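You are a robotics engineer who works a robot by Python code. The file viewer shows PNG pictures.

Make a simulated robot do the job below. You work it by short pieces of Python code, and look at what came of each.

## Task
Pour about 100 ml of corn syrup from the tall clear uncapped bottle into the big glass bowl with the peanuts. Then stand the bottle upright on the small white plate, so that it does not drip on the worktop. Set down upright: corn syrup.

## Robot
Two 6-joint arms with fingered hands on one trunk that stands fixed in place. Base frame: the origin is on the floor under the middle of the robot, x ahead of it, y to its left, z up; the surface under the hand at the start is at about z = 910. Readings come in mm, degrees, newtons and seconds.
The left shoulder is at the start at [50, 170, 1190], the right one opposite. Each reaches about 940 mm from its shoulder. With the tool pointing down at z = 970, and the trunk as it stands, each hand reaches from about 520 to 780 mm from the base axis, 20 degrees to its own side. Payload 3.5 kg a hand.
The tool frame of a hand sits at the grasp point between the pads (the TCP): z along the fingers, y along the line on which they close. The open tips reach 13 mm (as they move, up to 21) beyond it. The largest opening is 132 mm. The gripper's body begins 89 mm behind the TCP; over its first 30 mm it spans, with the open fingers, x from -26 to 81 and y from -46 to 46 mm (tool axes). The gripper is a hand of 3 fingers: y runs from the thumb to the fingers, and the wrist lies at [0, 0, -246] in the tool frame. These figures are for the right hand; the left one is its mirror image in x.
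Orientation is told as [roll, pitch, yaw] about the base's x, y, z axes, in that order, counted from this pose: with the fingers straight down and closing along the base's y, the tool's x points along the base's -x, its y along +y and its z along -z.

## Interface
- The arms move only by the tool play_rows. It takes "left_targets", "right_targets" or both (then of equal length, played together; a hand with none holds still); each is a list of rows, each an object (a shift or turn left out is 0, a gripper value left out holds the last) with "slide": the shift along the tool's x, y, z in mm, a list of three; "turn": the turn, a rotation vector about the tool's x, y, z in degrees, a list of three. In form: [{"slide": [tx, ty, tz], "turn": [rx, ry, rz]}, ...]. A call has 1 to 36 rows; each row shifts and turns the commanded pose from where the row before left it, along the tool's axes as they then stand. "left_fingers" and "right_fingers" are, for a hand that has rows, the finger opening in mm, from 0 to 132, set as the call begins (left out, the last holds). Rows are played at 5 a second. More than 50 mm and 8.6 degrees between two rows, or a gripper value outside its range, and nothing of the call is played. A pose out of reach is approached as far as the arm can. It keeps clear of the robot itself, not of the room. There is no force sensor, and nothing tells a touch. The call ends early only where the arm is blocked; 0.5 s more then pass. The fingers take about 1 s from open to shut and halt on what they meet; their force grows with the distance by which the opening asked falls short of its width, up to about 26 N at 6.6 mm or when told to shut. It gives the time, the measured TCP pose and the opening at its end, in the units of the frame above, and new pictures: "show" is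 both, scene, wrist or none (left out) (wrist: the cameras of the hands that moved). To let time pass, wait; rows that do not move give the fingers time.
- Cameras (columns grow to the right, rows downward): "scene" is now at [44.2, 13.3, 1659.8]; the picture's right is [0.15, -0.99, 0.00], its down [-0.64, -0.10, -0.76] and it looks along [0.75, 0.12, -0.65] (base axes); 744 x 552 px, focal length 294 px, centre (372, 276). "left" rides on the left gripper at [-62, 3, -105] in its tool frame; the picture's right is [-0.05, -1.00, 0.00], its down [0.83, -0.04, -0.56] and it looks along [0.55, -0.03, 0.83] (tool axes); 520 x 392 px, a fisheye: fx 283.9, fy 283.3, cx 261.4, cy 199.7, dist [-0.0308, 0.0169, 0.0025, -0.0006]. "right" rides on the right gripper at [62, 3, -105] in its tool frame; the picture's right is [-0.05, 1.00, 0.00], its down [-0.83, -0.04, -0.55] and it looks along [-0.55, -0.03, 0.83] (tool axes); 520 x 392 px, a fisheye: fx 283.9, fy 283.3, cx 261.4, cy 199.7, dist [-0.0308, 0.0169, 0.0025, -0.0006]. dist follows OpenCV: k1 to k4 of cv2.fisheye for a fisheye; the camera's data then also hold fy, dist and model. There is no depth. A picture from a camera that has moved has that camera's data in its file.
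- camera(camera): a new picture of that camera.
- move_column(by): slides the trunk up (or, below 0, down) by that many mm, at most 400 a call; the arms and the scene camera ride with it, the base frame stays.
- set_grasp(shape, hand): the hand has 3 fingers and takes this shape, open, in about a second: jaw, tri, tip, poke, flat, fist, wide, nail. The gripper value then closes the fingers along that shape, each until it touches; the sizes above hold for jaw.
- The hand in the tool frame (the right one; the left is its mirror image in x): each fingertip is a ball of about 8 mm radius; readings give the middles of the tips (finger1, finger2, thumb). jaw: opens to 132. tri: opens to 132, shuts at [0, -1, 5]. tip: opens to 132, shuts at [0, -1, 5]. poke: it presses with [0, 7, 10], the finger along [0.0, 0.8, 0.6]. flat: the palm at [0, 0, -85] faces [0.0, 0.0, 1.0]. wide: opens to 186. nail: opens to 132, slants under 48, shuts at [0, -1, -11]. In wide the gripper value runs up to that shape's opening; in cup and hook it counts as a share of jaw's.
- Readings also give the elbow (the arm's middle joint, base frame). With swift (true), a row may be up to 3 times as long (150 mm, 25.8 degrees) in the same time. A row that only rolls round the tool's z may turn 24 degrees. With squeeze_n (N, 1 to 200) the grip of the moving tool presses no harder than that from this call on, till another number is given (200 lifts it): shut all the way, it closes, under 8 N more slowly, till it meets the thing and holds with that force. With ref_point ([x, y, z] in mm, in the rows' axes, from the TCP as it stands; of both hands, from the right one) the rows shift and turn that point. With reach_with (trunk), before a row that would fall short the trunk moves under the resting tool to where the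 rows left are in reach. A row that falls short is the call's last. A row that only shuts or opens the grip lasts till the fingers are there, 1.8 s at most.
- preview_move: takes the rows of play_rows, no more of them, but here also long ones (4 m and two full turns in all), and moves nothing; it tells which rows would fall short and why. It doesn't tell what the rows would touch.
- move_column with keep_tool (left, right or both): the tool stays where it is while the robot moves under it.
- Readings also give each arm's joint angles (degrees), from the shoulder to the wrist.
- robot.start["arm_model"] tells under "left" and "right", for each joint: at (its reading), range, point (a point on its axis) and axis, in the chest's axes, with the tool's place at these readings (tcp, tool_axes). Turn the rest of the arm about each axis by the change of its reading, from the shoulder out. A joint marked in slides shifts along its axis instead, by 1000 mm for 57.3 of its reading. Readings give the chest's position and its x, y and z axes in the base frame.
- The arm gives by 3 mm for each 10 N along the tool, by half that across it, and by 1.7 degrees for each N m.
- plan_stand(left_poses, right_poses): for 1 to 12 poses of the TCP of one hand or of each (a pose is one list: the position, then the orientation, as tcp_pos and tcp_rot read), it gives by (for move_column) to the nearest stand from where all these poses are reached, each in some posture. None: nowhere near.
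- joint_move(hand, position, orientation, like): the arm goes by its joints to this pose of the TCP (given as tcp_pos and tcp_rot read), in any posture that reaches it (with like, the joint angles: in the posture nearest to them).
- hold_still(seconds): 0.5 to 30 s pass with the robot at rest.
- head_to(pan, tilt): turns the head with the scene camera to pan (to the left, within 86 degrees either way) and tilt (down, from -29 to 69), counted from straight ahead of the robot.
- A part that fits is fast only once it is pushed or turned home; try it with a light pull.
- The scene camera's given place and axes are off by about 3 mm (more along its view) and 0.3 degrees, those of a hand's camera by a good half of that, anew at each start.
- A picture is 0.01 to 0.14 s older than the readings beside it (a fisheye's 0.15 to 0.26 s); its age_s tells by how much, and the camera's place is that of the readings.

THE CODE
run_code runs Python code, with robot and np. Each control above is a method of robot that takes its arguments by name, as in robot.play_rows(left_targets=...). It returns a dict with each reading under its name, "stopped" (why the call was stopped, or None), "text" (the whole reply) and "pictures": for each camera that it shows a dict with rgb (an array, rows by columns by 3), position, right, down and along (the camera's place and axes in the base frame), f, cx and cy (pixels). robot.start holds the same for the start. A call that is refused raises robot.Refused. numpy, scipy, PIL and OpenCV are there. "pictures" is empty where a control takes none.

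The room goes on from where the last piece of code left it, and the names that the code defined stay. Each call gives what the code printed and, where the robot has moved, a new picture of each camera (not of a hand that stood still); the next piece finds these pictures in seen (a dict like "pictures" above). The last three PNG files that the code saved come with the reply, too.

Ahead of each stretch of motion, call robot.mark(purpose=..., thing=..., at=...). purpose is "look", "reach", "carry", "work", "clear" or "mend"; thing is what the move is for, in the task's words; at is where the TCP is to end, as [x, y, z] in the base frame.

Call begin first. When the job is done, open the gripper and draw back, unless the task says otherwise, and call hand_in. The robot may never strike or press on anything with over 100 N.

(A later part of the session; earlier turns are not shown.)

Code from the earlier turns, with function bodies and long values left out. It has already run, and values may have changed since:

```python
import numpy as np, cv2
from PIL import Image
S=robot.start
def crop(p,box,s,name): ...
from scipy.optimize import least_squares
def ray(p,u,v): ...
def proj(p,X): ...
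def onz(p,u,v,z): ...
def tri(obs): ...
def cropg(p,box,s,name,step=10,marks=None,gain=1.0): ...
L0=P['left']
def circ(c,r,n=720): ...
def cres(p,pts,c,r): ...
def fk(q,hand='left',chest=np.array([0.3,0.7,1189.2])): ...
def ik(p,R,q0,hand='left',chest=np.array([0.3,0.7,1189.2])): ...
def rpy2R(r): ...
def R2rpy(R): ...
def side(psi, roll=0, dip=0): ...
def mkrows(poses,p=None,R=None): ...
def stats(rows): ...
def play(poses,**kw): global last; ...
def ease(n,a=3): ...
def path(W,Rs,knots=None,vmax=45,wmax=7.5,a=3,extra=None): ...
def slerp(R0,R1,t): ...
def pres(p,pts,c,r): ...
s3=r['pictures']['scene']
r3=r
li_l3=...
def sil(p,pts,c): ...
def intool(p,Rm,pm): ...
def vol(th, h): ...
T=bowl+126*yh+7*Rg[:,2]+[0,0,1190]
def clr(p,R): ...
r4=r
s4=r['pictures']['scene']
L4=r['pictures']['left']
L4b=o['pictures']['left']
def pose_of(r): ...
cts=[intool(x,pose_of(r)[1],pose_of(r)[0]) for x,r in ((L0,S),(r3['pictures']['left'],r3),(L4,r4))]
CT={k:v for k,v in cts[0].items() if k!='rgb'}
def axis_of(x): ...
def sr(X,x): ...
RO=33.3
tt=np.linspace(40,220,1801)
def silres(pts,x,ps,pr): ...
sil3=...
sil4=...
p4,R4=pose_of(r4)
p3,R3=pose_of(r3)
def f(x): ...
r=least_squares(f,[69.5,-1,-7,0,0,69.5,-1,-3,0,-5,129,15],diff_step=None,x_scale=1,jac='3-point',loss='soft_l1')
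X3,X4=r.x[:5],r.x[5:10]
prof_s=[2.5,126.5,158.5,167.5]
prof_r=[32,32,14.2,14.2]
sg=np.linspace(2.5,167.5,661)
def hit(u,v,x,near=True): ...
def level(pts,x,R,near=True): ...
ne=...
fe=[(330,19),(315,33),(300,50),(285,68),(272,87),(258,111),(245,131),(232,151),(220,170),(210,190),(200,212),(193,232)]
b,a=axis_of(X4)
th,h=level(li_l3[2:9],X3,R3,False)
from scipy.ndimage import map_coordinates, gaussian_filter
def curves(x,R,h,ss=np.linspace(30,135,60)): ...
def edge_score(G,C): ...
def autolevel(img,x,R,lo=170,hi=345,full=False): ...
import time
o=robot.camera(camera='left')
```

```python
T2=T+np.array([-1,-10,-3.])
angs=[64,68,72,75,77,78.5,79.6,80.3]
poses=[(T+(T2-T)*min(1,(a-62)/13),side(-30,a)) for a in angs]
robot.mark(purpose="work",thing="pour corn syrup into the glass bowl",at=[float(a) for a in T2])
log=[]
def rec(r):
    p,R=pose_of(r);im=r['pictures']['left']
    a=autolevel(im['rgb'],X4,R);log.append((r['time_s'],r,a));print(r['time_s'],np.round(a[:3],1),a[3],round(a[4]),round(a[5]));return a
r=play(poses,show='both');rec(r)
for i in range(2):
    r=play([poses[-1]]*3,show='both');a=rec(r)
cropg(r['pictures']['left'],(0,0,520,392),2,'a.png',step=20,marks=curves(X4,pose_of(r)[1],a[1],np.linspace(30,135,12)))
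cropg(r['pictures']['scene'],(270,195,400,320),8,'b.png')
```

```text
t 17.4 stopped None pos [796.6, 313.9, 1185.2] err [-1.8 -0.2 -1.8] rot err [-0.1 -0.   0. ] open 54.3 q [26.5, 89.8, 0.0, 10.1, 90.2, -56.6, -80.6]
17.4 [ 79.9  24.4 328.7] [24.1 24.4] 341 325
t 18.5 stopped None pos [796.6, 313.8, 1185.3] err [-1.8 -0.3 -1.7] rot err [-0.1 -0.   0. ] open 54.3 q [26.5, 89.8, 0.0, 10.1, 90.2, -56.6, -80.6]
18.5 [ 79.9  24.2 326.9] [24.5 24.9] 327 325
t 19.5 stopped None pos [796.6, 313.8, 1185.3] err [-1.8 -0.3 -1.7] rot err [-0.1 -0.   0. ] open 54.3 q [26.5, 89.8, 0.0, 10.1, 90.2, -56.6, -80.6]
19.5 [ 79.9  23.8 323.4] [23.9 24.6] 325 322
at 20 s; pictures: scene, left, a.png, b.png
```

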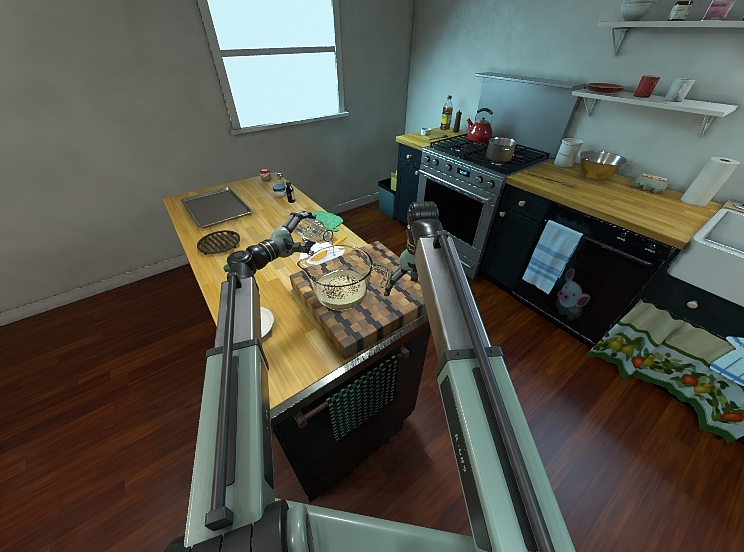

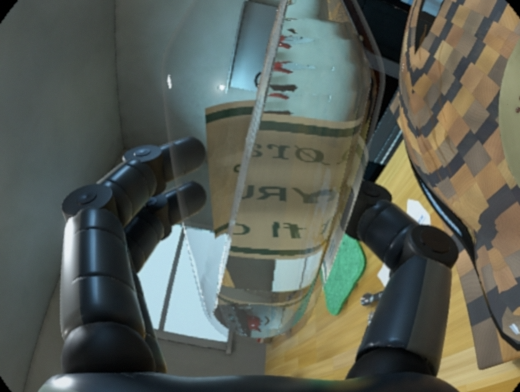

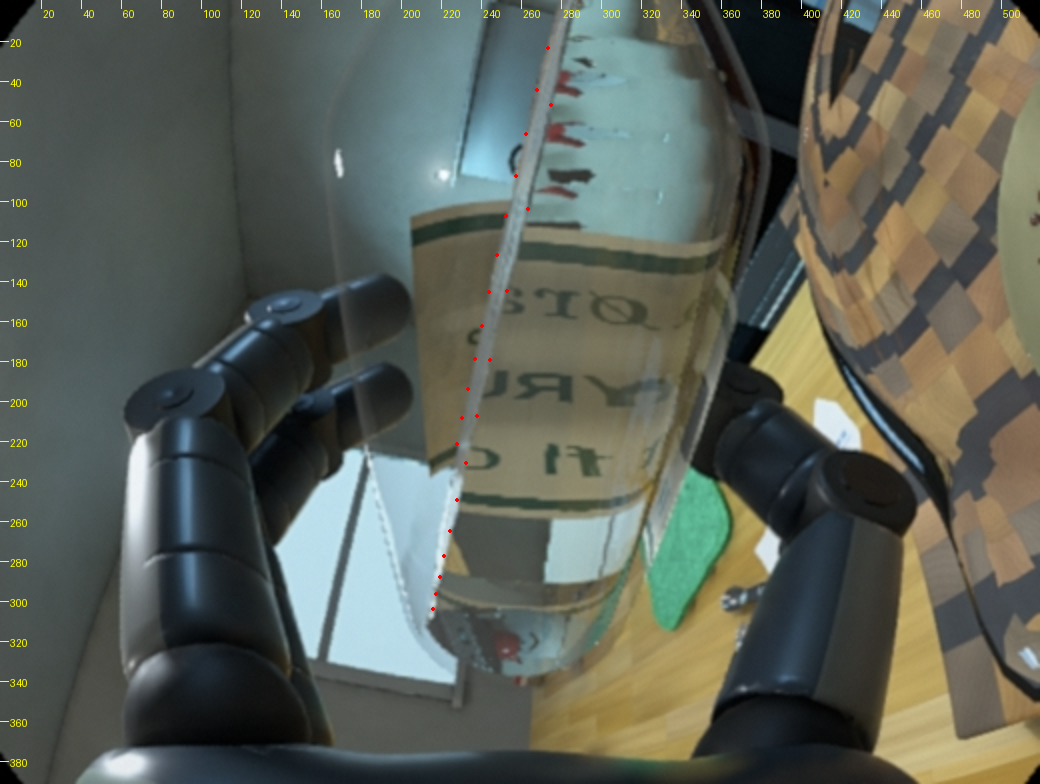

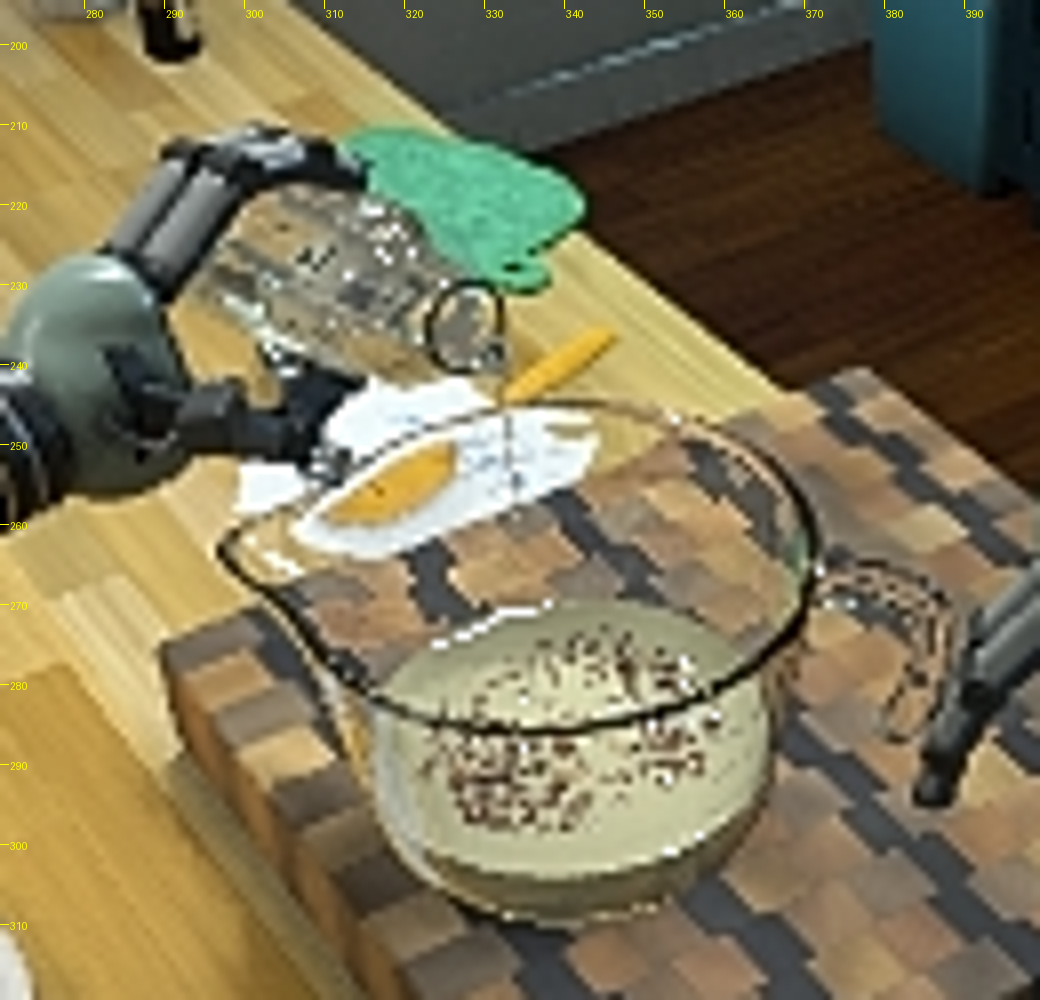

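```python
robot.mark(purpose="work",thing="pour corn syrup into the glass bowl",at=[float(a) for a in T2])
hold=(T2,side(-30,86.3))
r=play([(T2,side(-30,a)) for a in (81.3,82.8,84.3,85.5,86.3)],show='both');a=rec(r)
t0=r['time_s'];Vp=a[2];tp=t0;why='time'
while r['time_s']-t0<24:
    r=play([hold]*3,show='both');a=rec(r);V=a[2]
    rate=max(0,(Vp-V)/(r['time_s']-tp))
    if V-1.3*min(rate,25)<=226: why='level';break
    if V>Vp+12: why='odd';break
    Vp=V;tp=r['time_s']
print(why)
rl=r
r=play([(T2,side(-30,a)) for a in (83,78,73,70,69)],show='both');a=rec(r)
cropg(rl['pictures']['left'],(0,0,520,392),2,'a.png',step=20,marks=curves(X4,pose_of(rl)[1],log[-2][2][1],np.linspace(30,135,12)))
cropg(rl['pictures']['scene'],(270,195,400,320),8,'b.png')
cropg(r['pictures']['scene'],(270,195,400,320),8,'c.png')
```

```text
t 21.5 stopped None pos [797.7, 315.1, 1187.9] err [-0.7  1.   0.9] rot err [-0.  -0.1  0. ] open 53.7 q [26.6, 89.8, 0.0, 10.1, 90.3, -56.6, -86.6]
21.5 [ 85.9  15.6 325. ] [18.1 15.6] 325 307
t 22.5 stopped None pos [797.7, 315.1, 1188.0] err [-0.7  1.   1. ] rot err [-0.  -0.1  0. ] open 53.7 q [26.6, 89.9, 0.0, 10.1, 90.2, -56.6, -86.6]
22.5 [ 85.9  11.6 287.7] [24.2 23. ] 288 290
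t 23.5 stopped None pos [797.7, 315.1, 1188.1] err [-0.7  1.   1.1] rot err [-0.  -0.1  0. ] open 53.7 q [26.6, 89.9, 0.0, 10.1, 90.2, -56.6, -86.6]
23.5 [ 85.9  10.2 274.4] [23.7 22.8] 274 265
t 24.6 stopped None pos [797.7, 315.0, 1188.1] err [-0.7  0.9  1.1] rot err [-0.  -0.1  0. ] open 53.7 q [26.6, 89.9, 0.0, 10.1, 90.2, -56.6, -86.6]
24.6 [ 85.9   8.8 261. ] [23.4 23.8] 263 259
t 25.7 stopped None pos [797.7, 315.0, 1188.1] err [-0.7  0.9  1.1] rot err [-0.  -0.1  0. ] open 53.7 q [26.6, 89.9, 0.0, 10.1, 90.2, -56.6, -86.6]
25.7 [ 85.9   8.  253.4] [22.6 23.3] 257 253
t 26.7 stopped None pos [797.6, 315.0, 1188.1] err [-0.8  0.9  1.1] rot err [-0.  -0.1  0. ] open 53.7 q [26.6, 89.9, 0.0, 10.1, 90.2, -56.6, -86.6]
26.7 [ 85.9   7.4 247.6] [22.6 22.6] 251 238
t 27.8 stopped None pos [797.6, 315.0, 1188.2] err [-0.8  0.9  1.2] rot err [-0.  -0.1  0. ] open 53.7 q [26.6, 89.9, 0.0, 10.1, 90.2, -56.6, -86.6]
27.8 [ 85.9   6.8 241.8] [24.6 21.4] 244 181
t 28.8 stopped None pos [797.6, 315.0, 1188.1] err [-0.8  0.9  1.1] rot err [-0.  -0.1  0. ] open 53.7 q [26.6, 89.9, 0.0, 10.1, 90.2, -56.6, -86.6]
28.8 [ 85.9   6.8 241.8] [24.6 21.8] 244 181
t 29.8 stopped None pos [797.6, 315.0, 1188.2] err [-0.8  0.9  1.2] rot err [-0.  -0.1  0. ] open 53.7 q [26.6, 89.9, 0.0, 10.1, 90.2, -56.6, -86.6]
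29.8 [ 85.9   6.8 241.8] [24.6 21.4] 244 181
t 30.9 stopped None pos [797.6, 315.0, 1188.2] err [-0.8  0.9  1.2] rot err [-0.  -0.1  0. ] open 53.7 q [26.6, 89.9, 0.0, 10.1, 90.2, -56.6, -86.6]
30.9 [ 85.9   6.8 241.8] [24.6 20.8] 244 181
t 32.0 stopped None pos [797.6, 315.0, 1188.2] err [-0.8  0.9  1.2] rot err [-0.  -0.1  0. ] open 53.7 q [26.6, 89.9, 0.0, 10.1, 90.2, -56.6, -86.6]
32.0 [ 85.9   6.8 241.8] [24.7 21.8] 244 181
t 33.1 stopped None pos [797.6, 315.0, 1188.1] err [-0.8  0.9  1.1] rot err [-0.  -0.1  0. ] open 53.7 q [26.6, 89.9, 0.0, 10.1, 90.2, -56.6, -86.6]
33.1 [ 85.9   6.8 241.8] [24.6 21.7] 244 181
t 34.1 stopped None pos [797.6, 315.0, 1188.2] err [-0.8  0.9  1.2] rot err [-0.  -0.1  0. ] open 53.7 q [26.6, 89.9, 0.0, 10.1, 90.2, -56.6, -86.6]
34.1 [ 85.9   6.8 241.8] [24.7 21.8] 244 183
t 35.2 stopped None pos [797.6, 315.0, 1188.2] err [-0.8  0.9  1.2] rot err [-0.  -0.1  0. ] open 53.7 q [26.6, 89.9, 0.0, 10.1, 90.2, -56.6, -86.6]
35.2 [ 85.9   6.8 241.8] [24.3 20.5] 246 181
t 36.3 stopped None pos [797.6, 315.0, 1188.2] err [-0.8  0.9  1.2] rot err [-0.  -0.1  0. ] open 53.7 q [26.6, 89.9, 0.0, 10.1, 90.2, -56.6, -86.6]
36.3 [ 85.9   6.8 241.8] [24.5 21.6] 244 181
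t 37.4 stopped None pos [797.6, 315.0, 1188.2] err [-0.8  0.9  1.2] rot err [-0.  -0.1  0. ] open 53.7 q [26.6, 89.9, 0.0, 10.1, 90.2, -56.6, -86.6]
37.4 [ 85.9   6.8 241.8] [24.4 20.8] 244 181
t 38.4 stopped None pos [797.6, 315.0, 1188.2] err [-0.8  0.9  1.2] rot err [-0.  -0.1  0. ] open 53.7 q [26.6, 89.9, 0.0, 10.1, 90.2, -56.6, -86.6]
38.4 [ 85.9   6.8 241.8] [24.5 21.5] 244 181
t 39.5 stopped None pos [797.6, 315.0, 1188.2] err [-0.8  0.9  1.2] rot err [-0.  -0.1  0. ] open 53.7 q [26.6, 89.9, 0.0, 10.1, 90.2, -56.6, -86.6]
39.5 [ 85.9   6.8 241.8] [24.5 21.4] 246 181
t 40.6 stopped None pos [797.6, 315.0, 1188.2] err [-0.8  0.9  1.2] rot err [-0.  -0.1  0. ] open 53.7 q [26.6, 89.9, 0.0, 10.1, 90.2, -56.6, -86.6]
40.6 [ 85.9   6.8 241.8] [24.4 21.1] 246 181
t 41.7 stopped None pos [797.6, 315.0, 1188.2] err [-0.8  0.9  1.2] rot err [-0.  -0.1  0. ] open 53.7 q [26.6, 89.9, 0.0, 10.1, 90.2, -56.6, -86.6]
41.7 [ 85.9   6.8 241.8] [24.4 21.2] 246 181
t 42.8 stopped None pos [797.6, 315.0, 1188.2] err [-0.8  0.9  1.2] rot err [-0.  -0.1  0. ] open 53.7 q [26.6, 89.9, 0.0, 10.1, 90.2, -56.6, -86.6]
42.8 [ 85.9   6.8 241.8] [24.4 21. ] 246 181
t 43.9 stopped None pos [797.6, 315.0, 1188.2] err [-0.8  0.9  1.2] rot err [-0.  -0.1  0. ] open 53.7 q [26.6, 89.9, 0.0, 10.1, 90.2, -56.6, -86.6]
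43.9 [ 85.9   6.8 241.8] [24.2 20.4] 248 181
t 45.0 stopped None pos [797.6, 315.0, 1188.2] err [-0.8  0.9  1.2] rot err [-0.  -0.1  0. ] open 53.7 q [26.6, 89.9, 0.0, 10.1, 90.2, -56.6, -86.6]
45.0 [ 85.9   6.8 241.8] [24.4 21.3] 246 181
t 46.1 stopped None pos [797.6, 315.0, 1188.2] err [-0.8  0.9  1.2] rot err [-0.  -0.1  0. ] open 53.7 q [26.6, 89.9, 0.0, 10.1, 90.2, -56.6, -86.6]
46.1 [ 85.9   6.8 241.8] [24.4 21.2] 246 181
time
t 47.9 stopped None pos [798.1, 315.4, 1188.8] err [-0.3  1.3  1.8] rot err [-0.1  0.1 -0.1] open 53.7 q [26.6, 90.0, 0.0, 10.2, 90.1, -56.7, -69.1]
47.9 [ 68.7  28.6 241.1] [14.7 18.3] 254 240
at 48 s; pictures: scene, left, a.png, b.png, c.png
```

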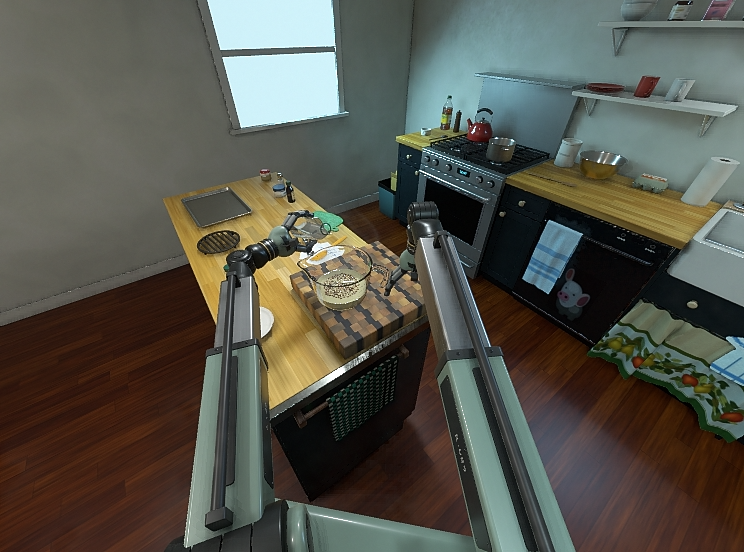

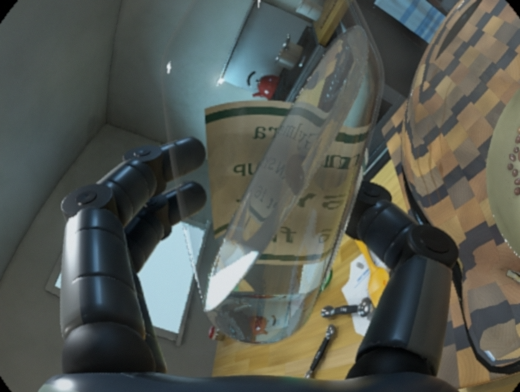

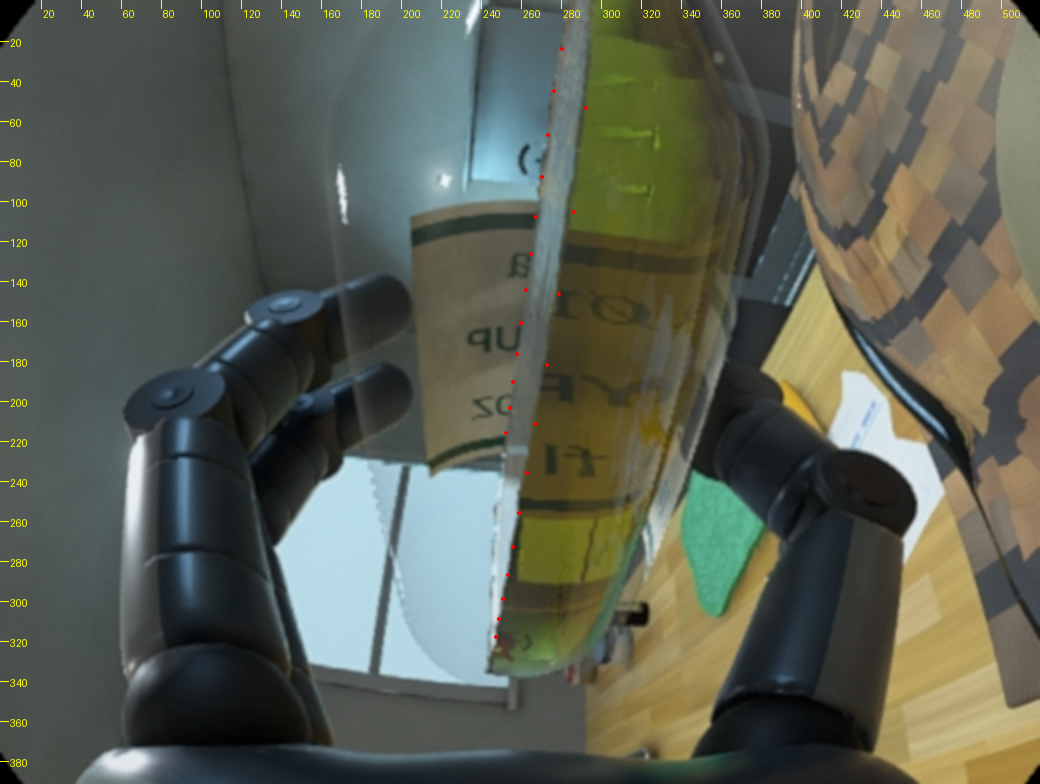

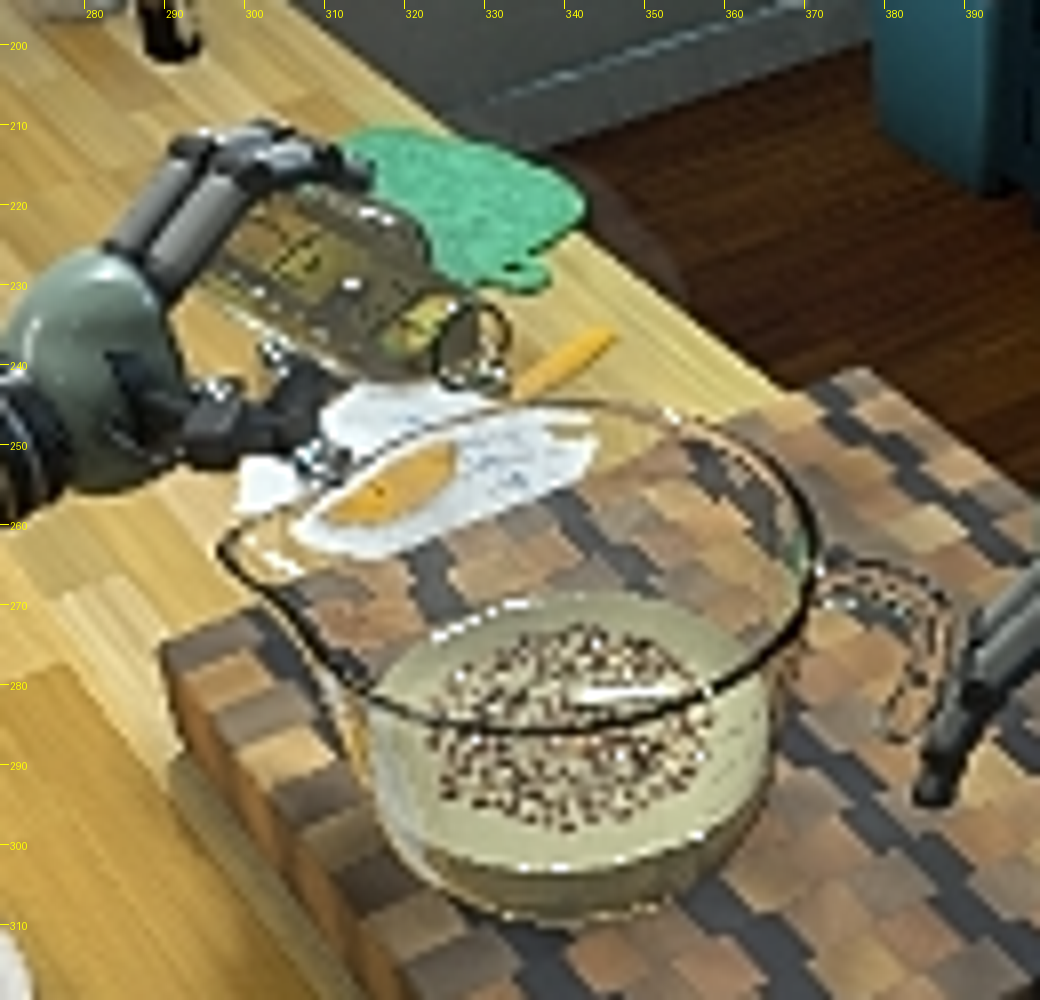

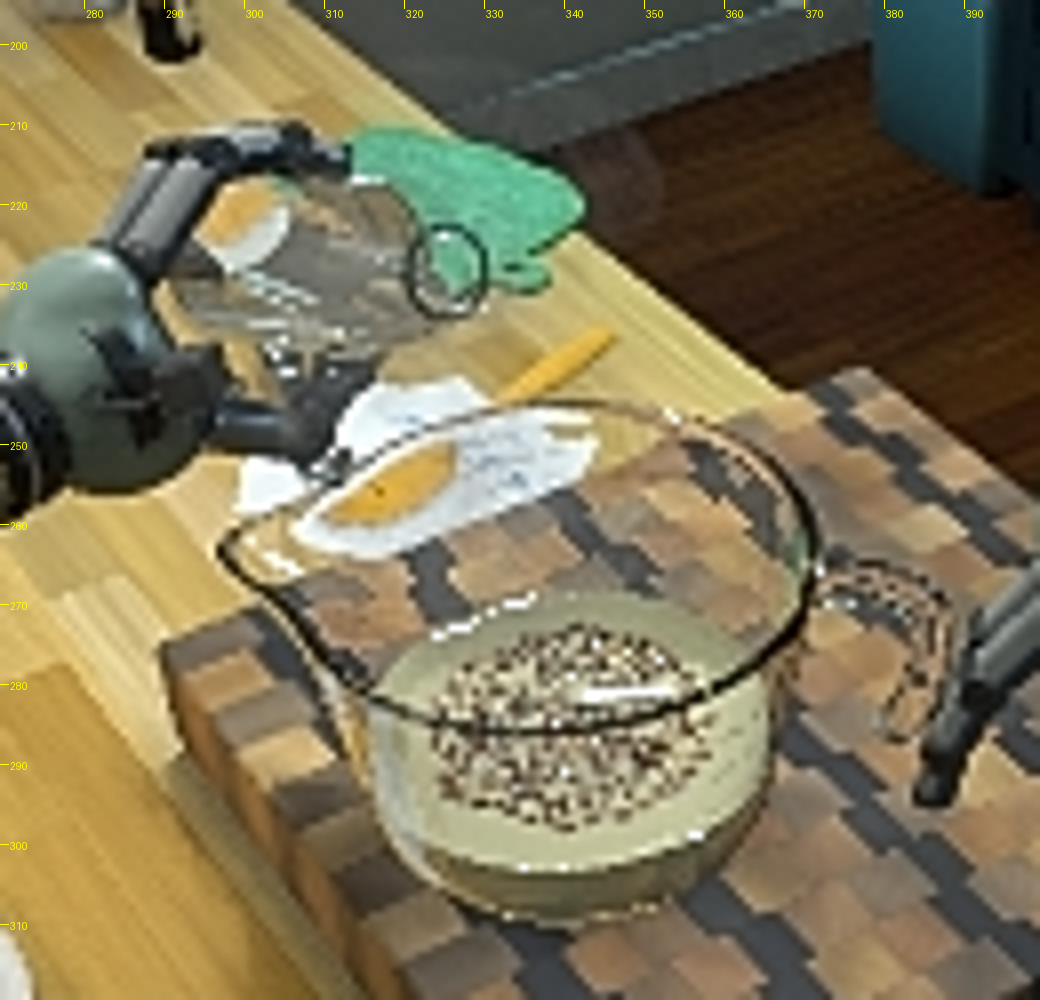

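```python
o=robot.camera(camera='left');L5=o['pictures']['left'];r5=r;p5,R5=pose_of(r5)
a=autolevel(L5['rgb'],X4,R5,lo=120);print(a)
idx=[2,4,5,6,7,8,9,10,12,15,20,len(log)-2]
print([log[i][0] for i in idx])
A=[np.array(Image.fromarray(log[i][1]['pictures']['scene']['rgb']).crop((312,225,362,305)).resize((250,400),Image.BICUBIC)) for i in idx]
Image.fromarray(np.vstack([np.hstack(A[:6]),np.hstack(A[6:])])).save('a.png')
A=[log[i][1]['pictures']['left']['rgb'][:350,150:400] for i in idx]
Image.fromarray(np.vstack([np.hstack(A[:6]),np.hstack(A[6:])])).save('b.png')
cropg(L5,(140,0,420,360),3,'c.png',step=20,marks=curves(X4,R5,a[1],np.linspace(10,145,14)),gain=1.3)
```

```text
(np.float64(68.69591391662192), np.float64(27.199999999999832), np.float64(230.03592449694654), array([18.2, 23.4], dtype=float32), np.float64(237.98144648077496), np.float64(228.44546928467605))
[19.5, 22.5, 23.5, 24.6, 25.7, 26.7, 27.8, 28.8, 30.9, 34.1, 39.5, 46.1]
at 51 s; pictures: a.png, b.png, c.png
```

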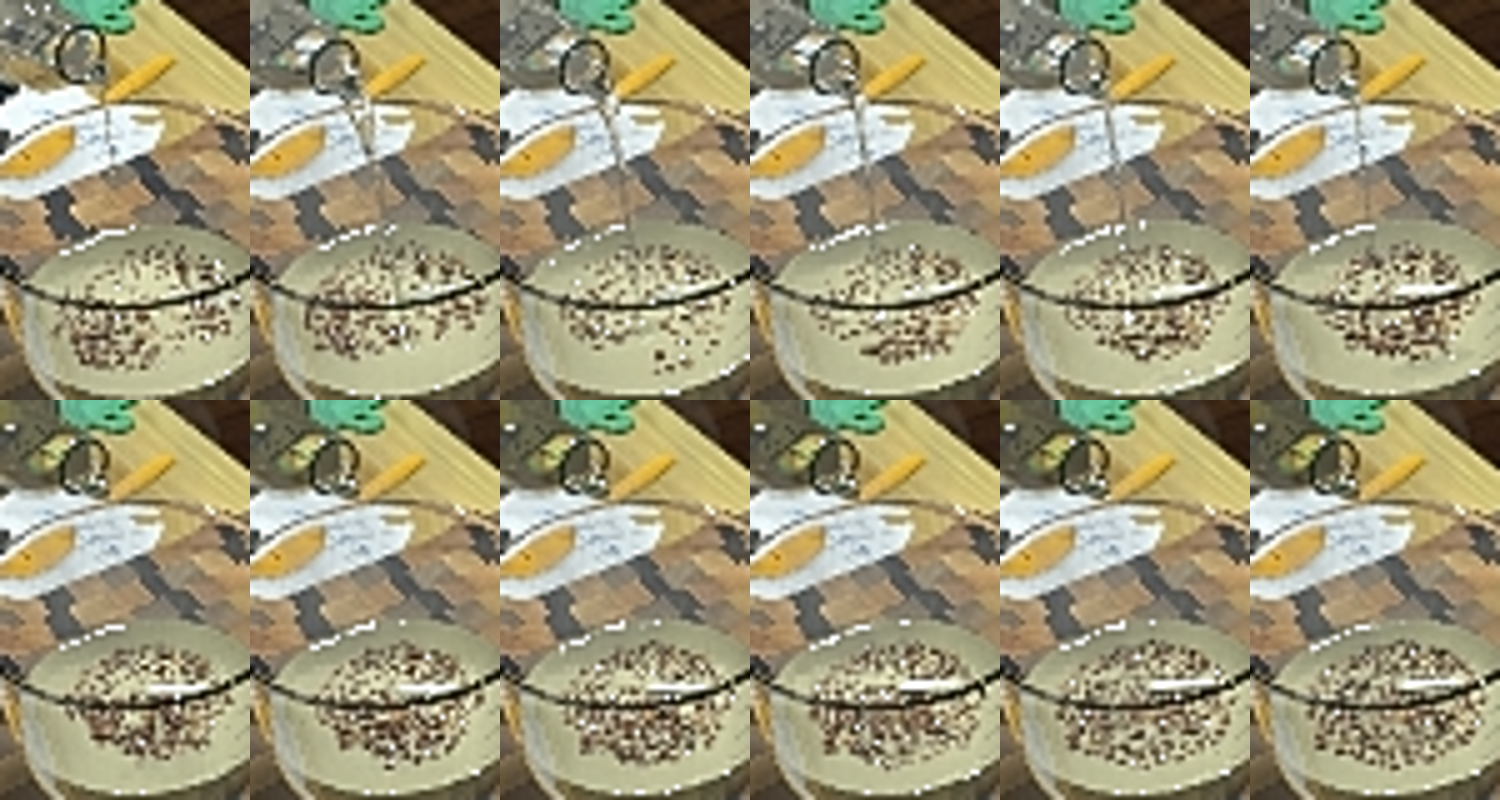

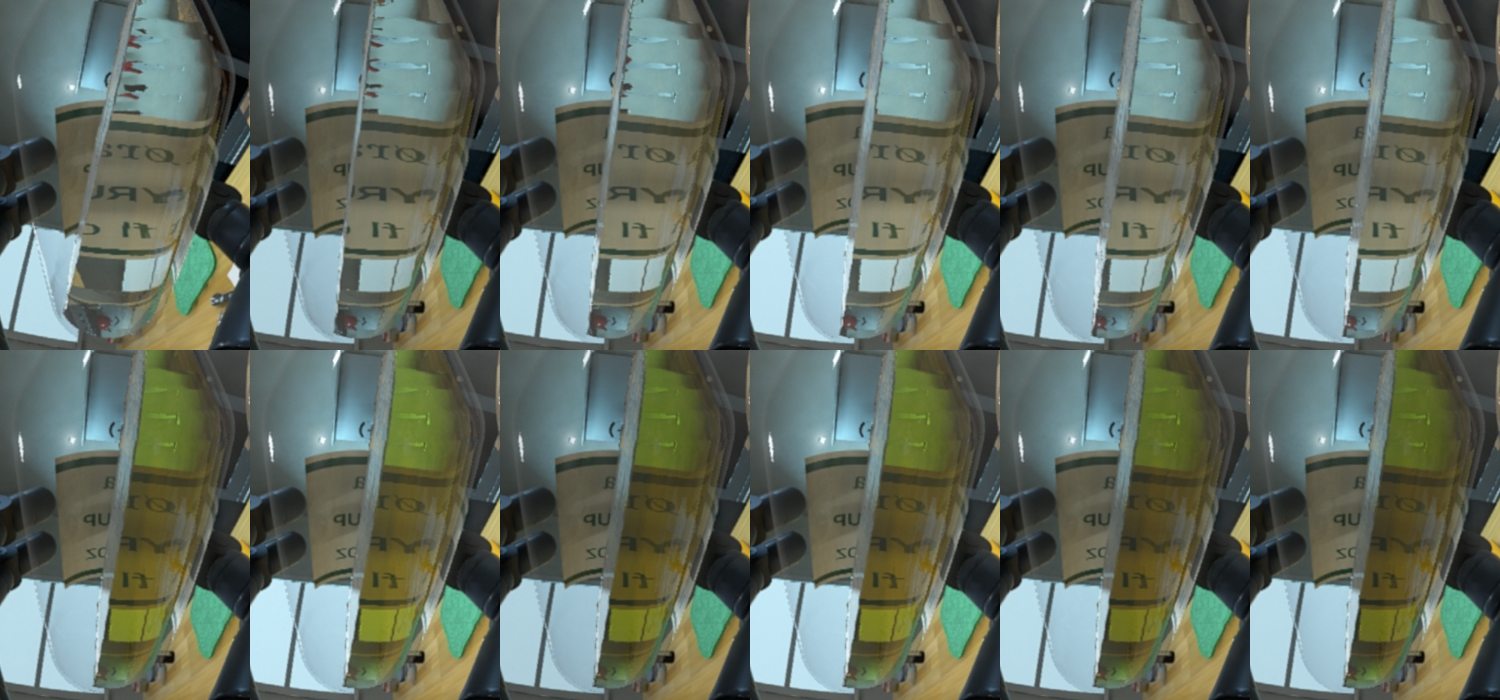

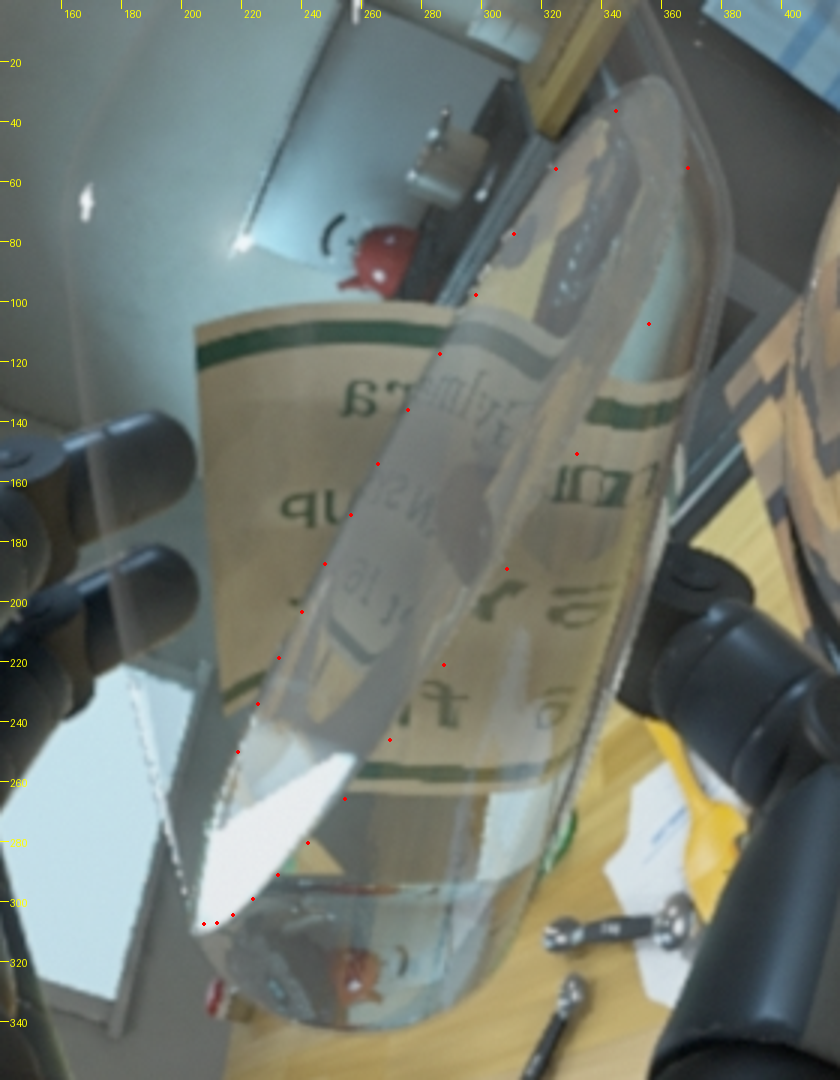

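```python
L5=robot.camera(camera='left')['pictures']['left']
cropg(L5,(145,0,400,190),5,'a.png',gain=1.4)
cropg(L5,(160,170,380,360),5,'b.png',gain=1.4)
th,hs,vs,s_=autolevel(L5['rgb'],X4,R5,lo=200,hi=270,full=True)
for v,s in zip(vs,s_): print(round(v),s,end='; ')
# difference of the bottle between the two tilts
Image.fromarray(np.dstack([L4b['rgb'][...,1],L5['rgb'][...,1],L5['rgb'][...,1]])[:360,140:400]).resize((780,1080),Image.BICUBIC).save('c.png')
```

```text
202 [11.   9.1]; 203 [10.9  9.8]; 205 [11.1 10.2]; 206 [11.1 10.7]; 208 [11.9 10.9]; 209 [11.8 10.8]; 211 [12.3 10.3]; 213 [13.1  9.1]; 214 [13.2  7.7]; 216 [13.   7.5]; 217 [13.4  8.2]; 219 [13.3 10.3]; 220 [13.2 12.6]; 222 [13.2 15.7]; 224 [15.  18.8]; 225 [15.8 20.9]; 227 [16.4 22.7]; 228 [18.1 23.8]; 230 [18.4 23.6]; 232 [18.5 22.5]; 233 [18.2 21.9]; 235 [19.8 21.3]; 236 [21.4 20.2]; 238 [22.1 19.5]; 240 [20.7 17.4]; 241 [18.4 17.9]; 243 [16.  18.2]; 244 [13.8 17.3]; 246 [12.1 15.5]; 247 [10.3 12.9]; 249 [ 8.  10.4]; 251 [6.6 9.4]; 252 [5.  9.1]; 254 [4.8 9.3]; 255 [5.1 9.3]; 257 [ 5.1 10.4]; 258 [ 4.9 12. ]; 260 [ 4.7 12.6]; 262 [ 4.8 12.5]; 263 [ 5.3 13.5]; 265 [ 5.5 13.6]; 266 [ 6.3 13.2]; 268 [ 7.1 13.5]; 269 [ 8.2 14. ];
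at 55 s; pictures: a.png, b.png, c.png
```

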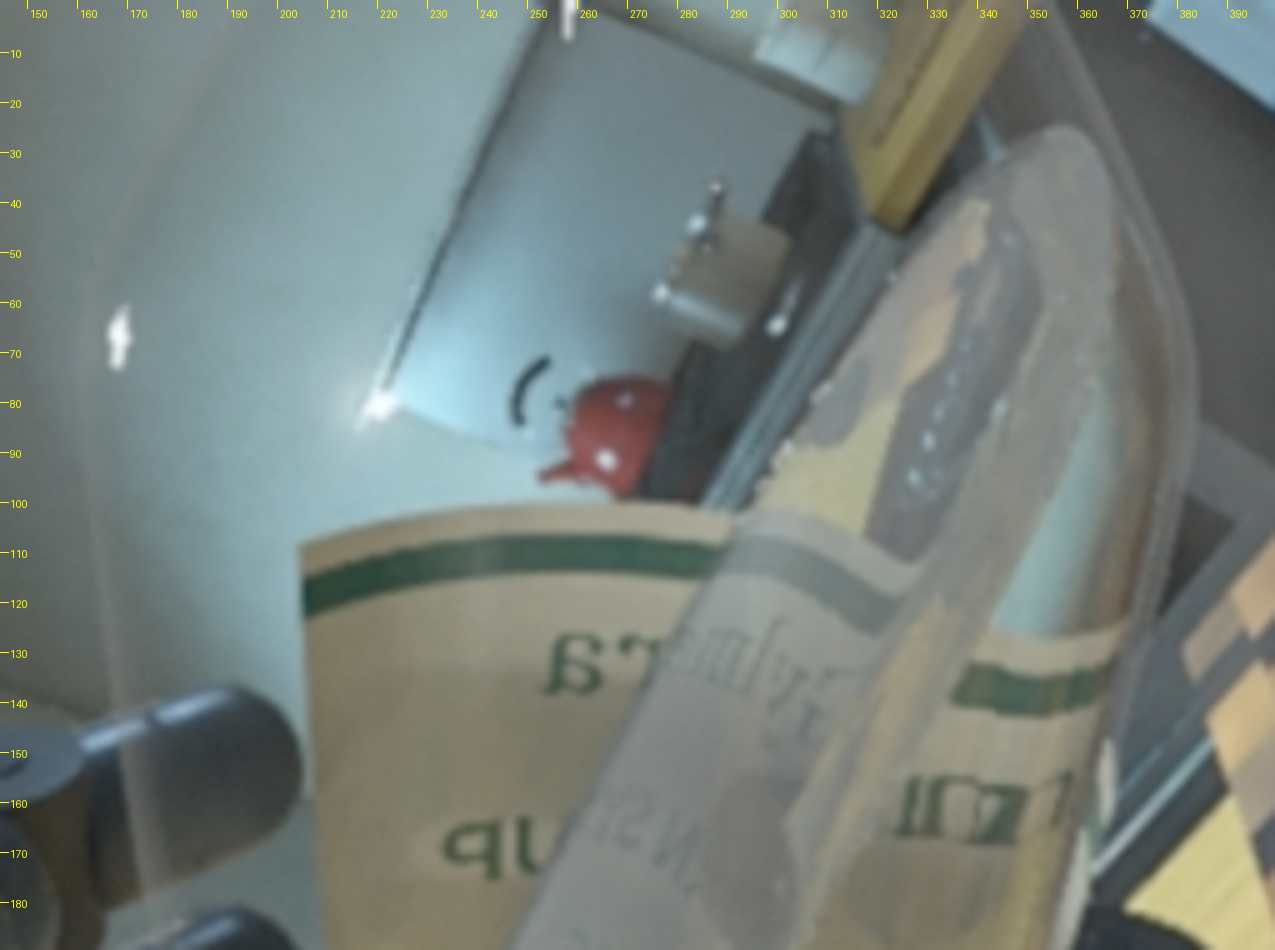

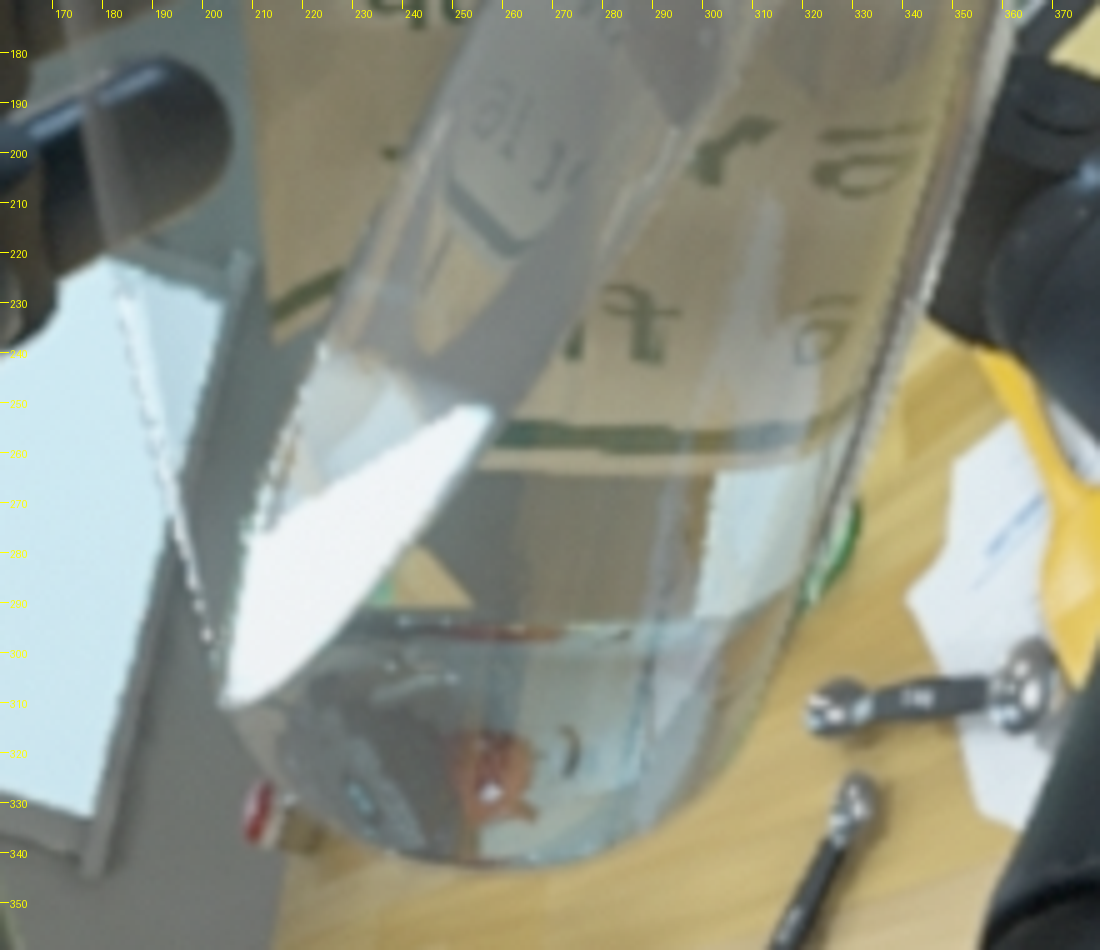

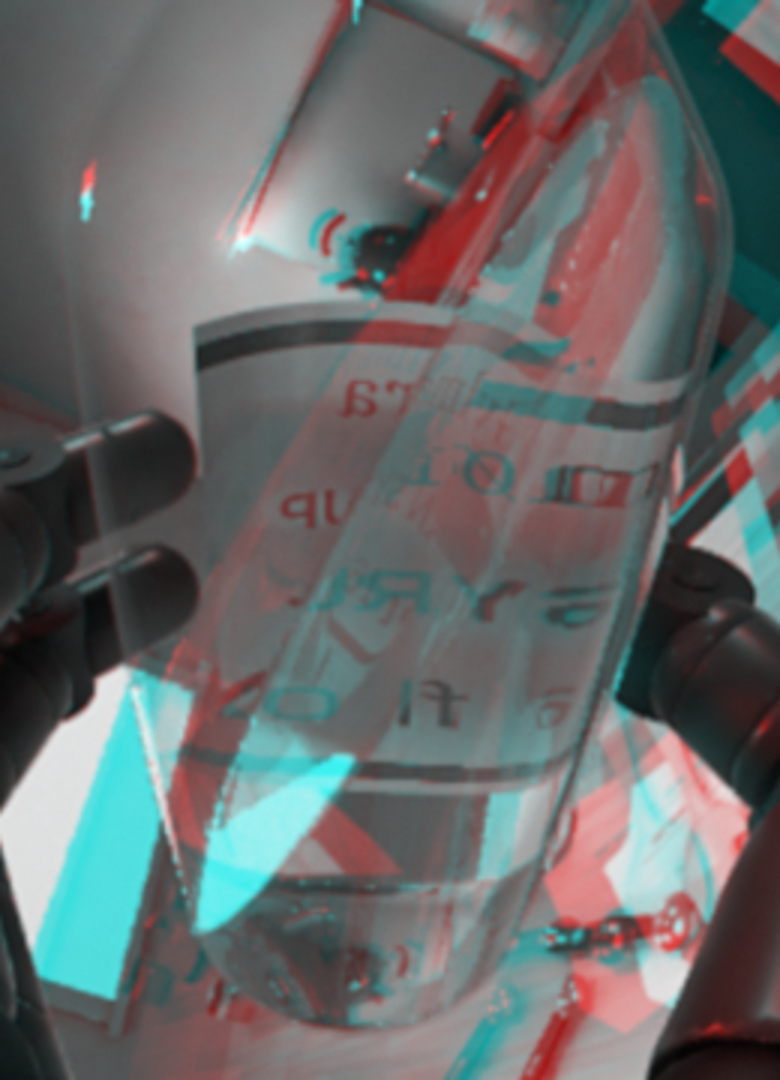

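```python
ne5=[(366,70),(358,95),(345,122),(332,145),(320,165),(305,190),(290,212),(275,234),(259,255),(245,275),(231,293)]
fe5=[(344,31),(332,43),(320,60),(306,80),(292,102),(283,118),(270,145),(258,168),(246,190),(234,214),(223,240),(213,267)]
for dz in (-1,0,1,2):
    x=X4+[0,0,dz,0,0];o=[]
    for R,n_,f_ in((R4,ne,fe),(R5,ne5,fe5)):
        th,h=level(n_,x,R);th,h2=level(f_,x,R,False);o+=[vol(th,np.nanmedian(h)),vol(th,np.nanmedian(h2))]
        if dz==0: print(h,h2)
    print(dz,np.array(o),o[0]-o[2],o[1]-o[3])
cropg(log[-2][1]['pictures']['left'],(215,0,325,220),5,'a.png',gain=1.2)
cropg(log[8][1]['pictures']['left'],(215,0,325,220),5,'b.png',gain=1.2)
```

```text
-1 [328.2 330.4 241.1 236.5] 87.10902915893755 93.88806838888596
[50.8 50.3 50.3 50.4 50.4 50.5 50.8 50.7 50.8 50.8 50.5 50.1] [50.9 51.  50.9 51.5 51.4 50.6 50.7 51.1 51.7 51.4 51.1 50.6]
[27.5 28.2 28.1 28.1 28.1 28.  28.2 28.1 28.3 27.7 27.1] [28.7 28.3 27.9 28.3 28.5 28.4 27.5 27.3 27.6 27.8 27.3 27.2]
0 [326.4 329.6 237.  234.8] 89.39680751340475 94.7702131483997
1 [324.5 328.9 233.1 233.3] 91.4610221894682 95.59747852803551
2 [322.7 328.1 228.9 231.7] 93.7375650045559 96.39206961916935
at 55 s; pictures: a.png, b.png
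```

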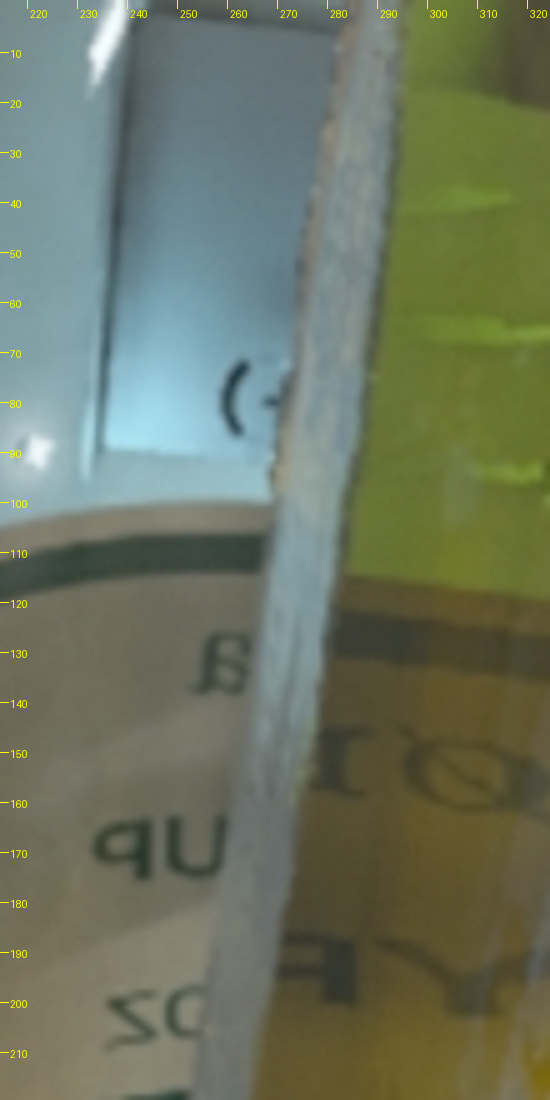

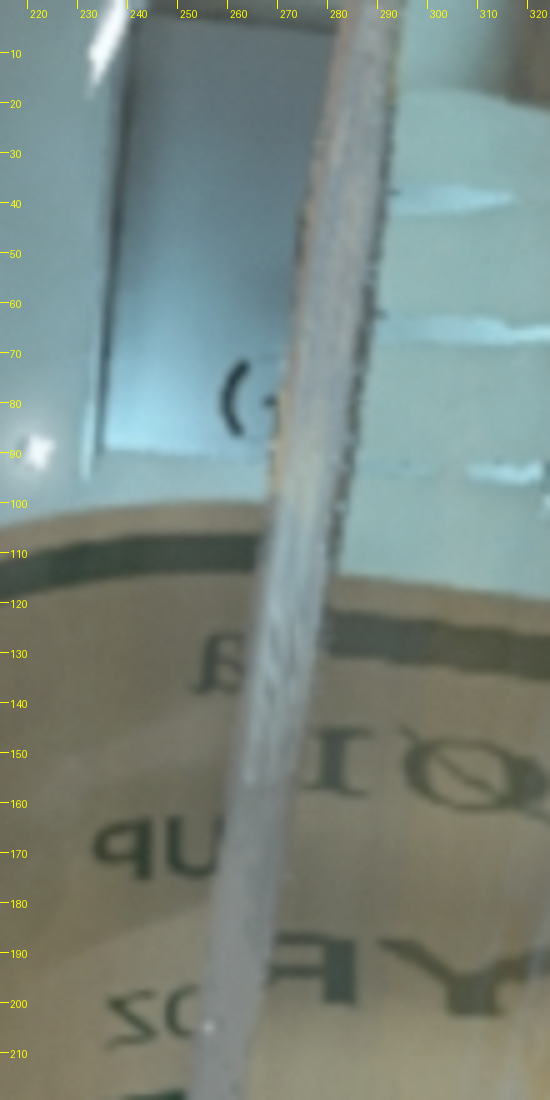

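```python
robot.mark(purpose="work",thing="pour corn syrup into the glass bowl",at=[float(a) for a in T2])
n0=len(log)
hold=(T2,side(-30,87.2))
r=play([(T2,side(-30,a)) for a in (71.5,76,81,84.5,86.5,87.2,87.2,87.2)],show='both');a=rec(r)
t0=r['time_s'];why='time';hist=[a[2]]
while r['time_s']-t0<5.5:
    r=play([hold]*2,show='both');a=rec(r);hist.append(a[2])
    if a[2]<=233 and r['time_s']-t0>1.2: why='level';break
print(why)
r=play([(T2,side(-30,a)) for a in (84,78,72,67,64,62.5,62)],show='both');a=rec(r);r6=r
idx=list(range(n0,len(log)))[:8]
A=[np.array(Image.fromarray(log[i][1]['pictures']['scene']['rgb']).crop((312,215,352,305)).resize((200,450),Image.BICUBIC)) for i in idx]
Image.fromarray(np.hstack(A)).save('a.png')
A=[log[i][1]['pictures']['left']['rgb'][:350,190:390] for i in idx]
Image.fromarray(np.hstack(A)).save('b.png')
```

```text
t 56.6 stopped None pos [798.9, 313.9, 1187.7] err [ 0.5 -0.2  0.7] rot err [-0.1  0.1 -0.1] open 53.7 q [26.4, 89.9, 0.0, 10.2, 90.1, -56.5, -87.2]
56.6 [ 86.7   5.4 238.6] [21.7 22.7] 244 237
t 57.5 stopped None pos [799.5, 314.2, 1187.0] err [1.1 0.1 0. ] rot err [-0.1  0.   0. ] open 53.6 q [26.5, 89.9, 0.0, 10.2, 90.1, -56.6, -87.2]
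57.5 [ 86.7   5.4 238.6] [21.7 22.4] 242 235
t 58.5 stopped None pos [799.5, 314.2, 1187.0] err [1.1 0.1 0. ] rot err [-0.1  0.   0. ] open 53.6 q [26.5, 89.9, 0.0, 10.2, 90.1, -56.6, -87.1]
58.5 [ 86.7   5.  234.7] [22.3 22. ] 235 231
t 59.5 stopped None pos [799.5, 314.2, 1187.0] err [1.1 0.1 0. ] rot err [-0.1  0.1 -0.1] open 53.6 q [26.5, 89.9, 0.0, 10.2, 90.1, -56.6, -87.1]
59.5 [ 86.7   4.6 230.9] [24.9 20.3] 233 225
level
t 61.7 stopped None pos [798.2, 313.4, 1187.3] err [-0.2 -0.7  0.3] rot err [-0.  -0.1  0.1] open 53.6 q [26.5, 89.9, 0.0, 10.1, 90.1, -56.5, -62.1]
61.7 [ 61.9  34.6 228.2] [19.1 14.8] 239 220
at 62 s; pictures: scene, left, a.png, b.png
```

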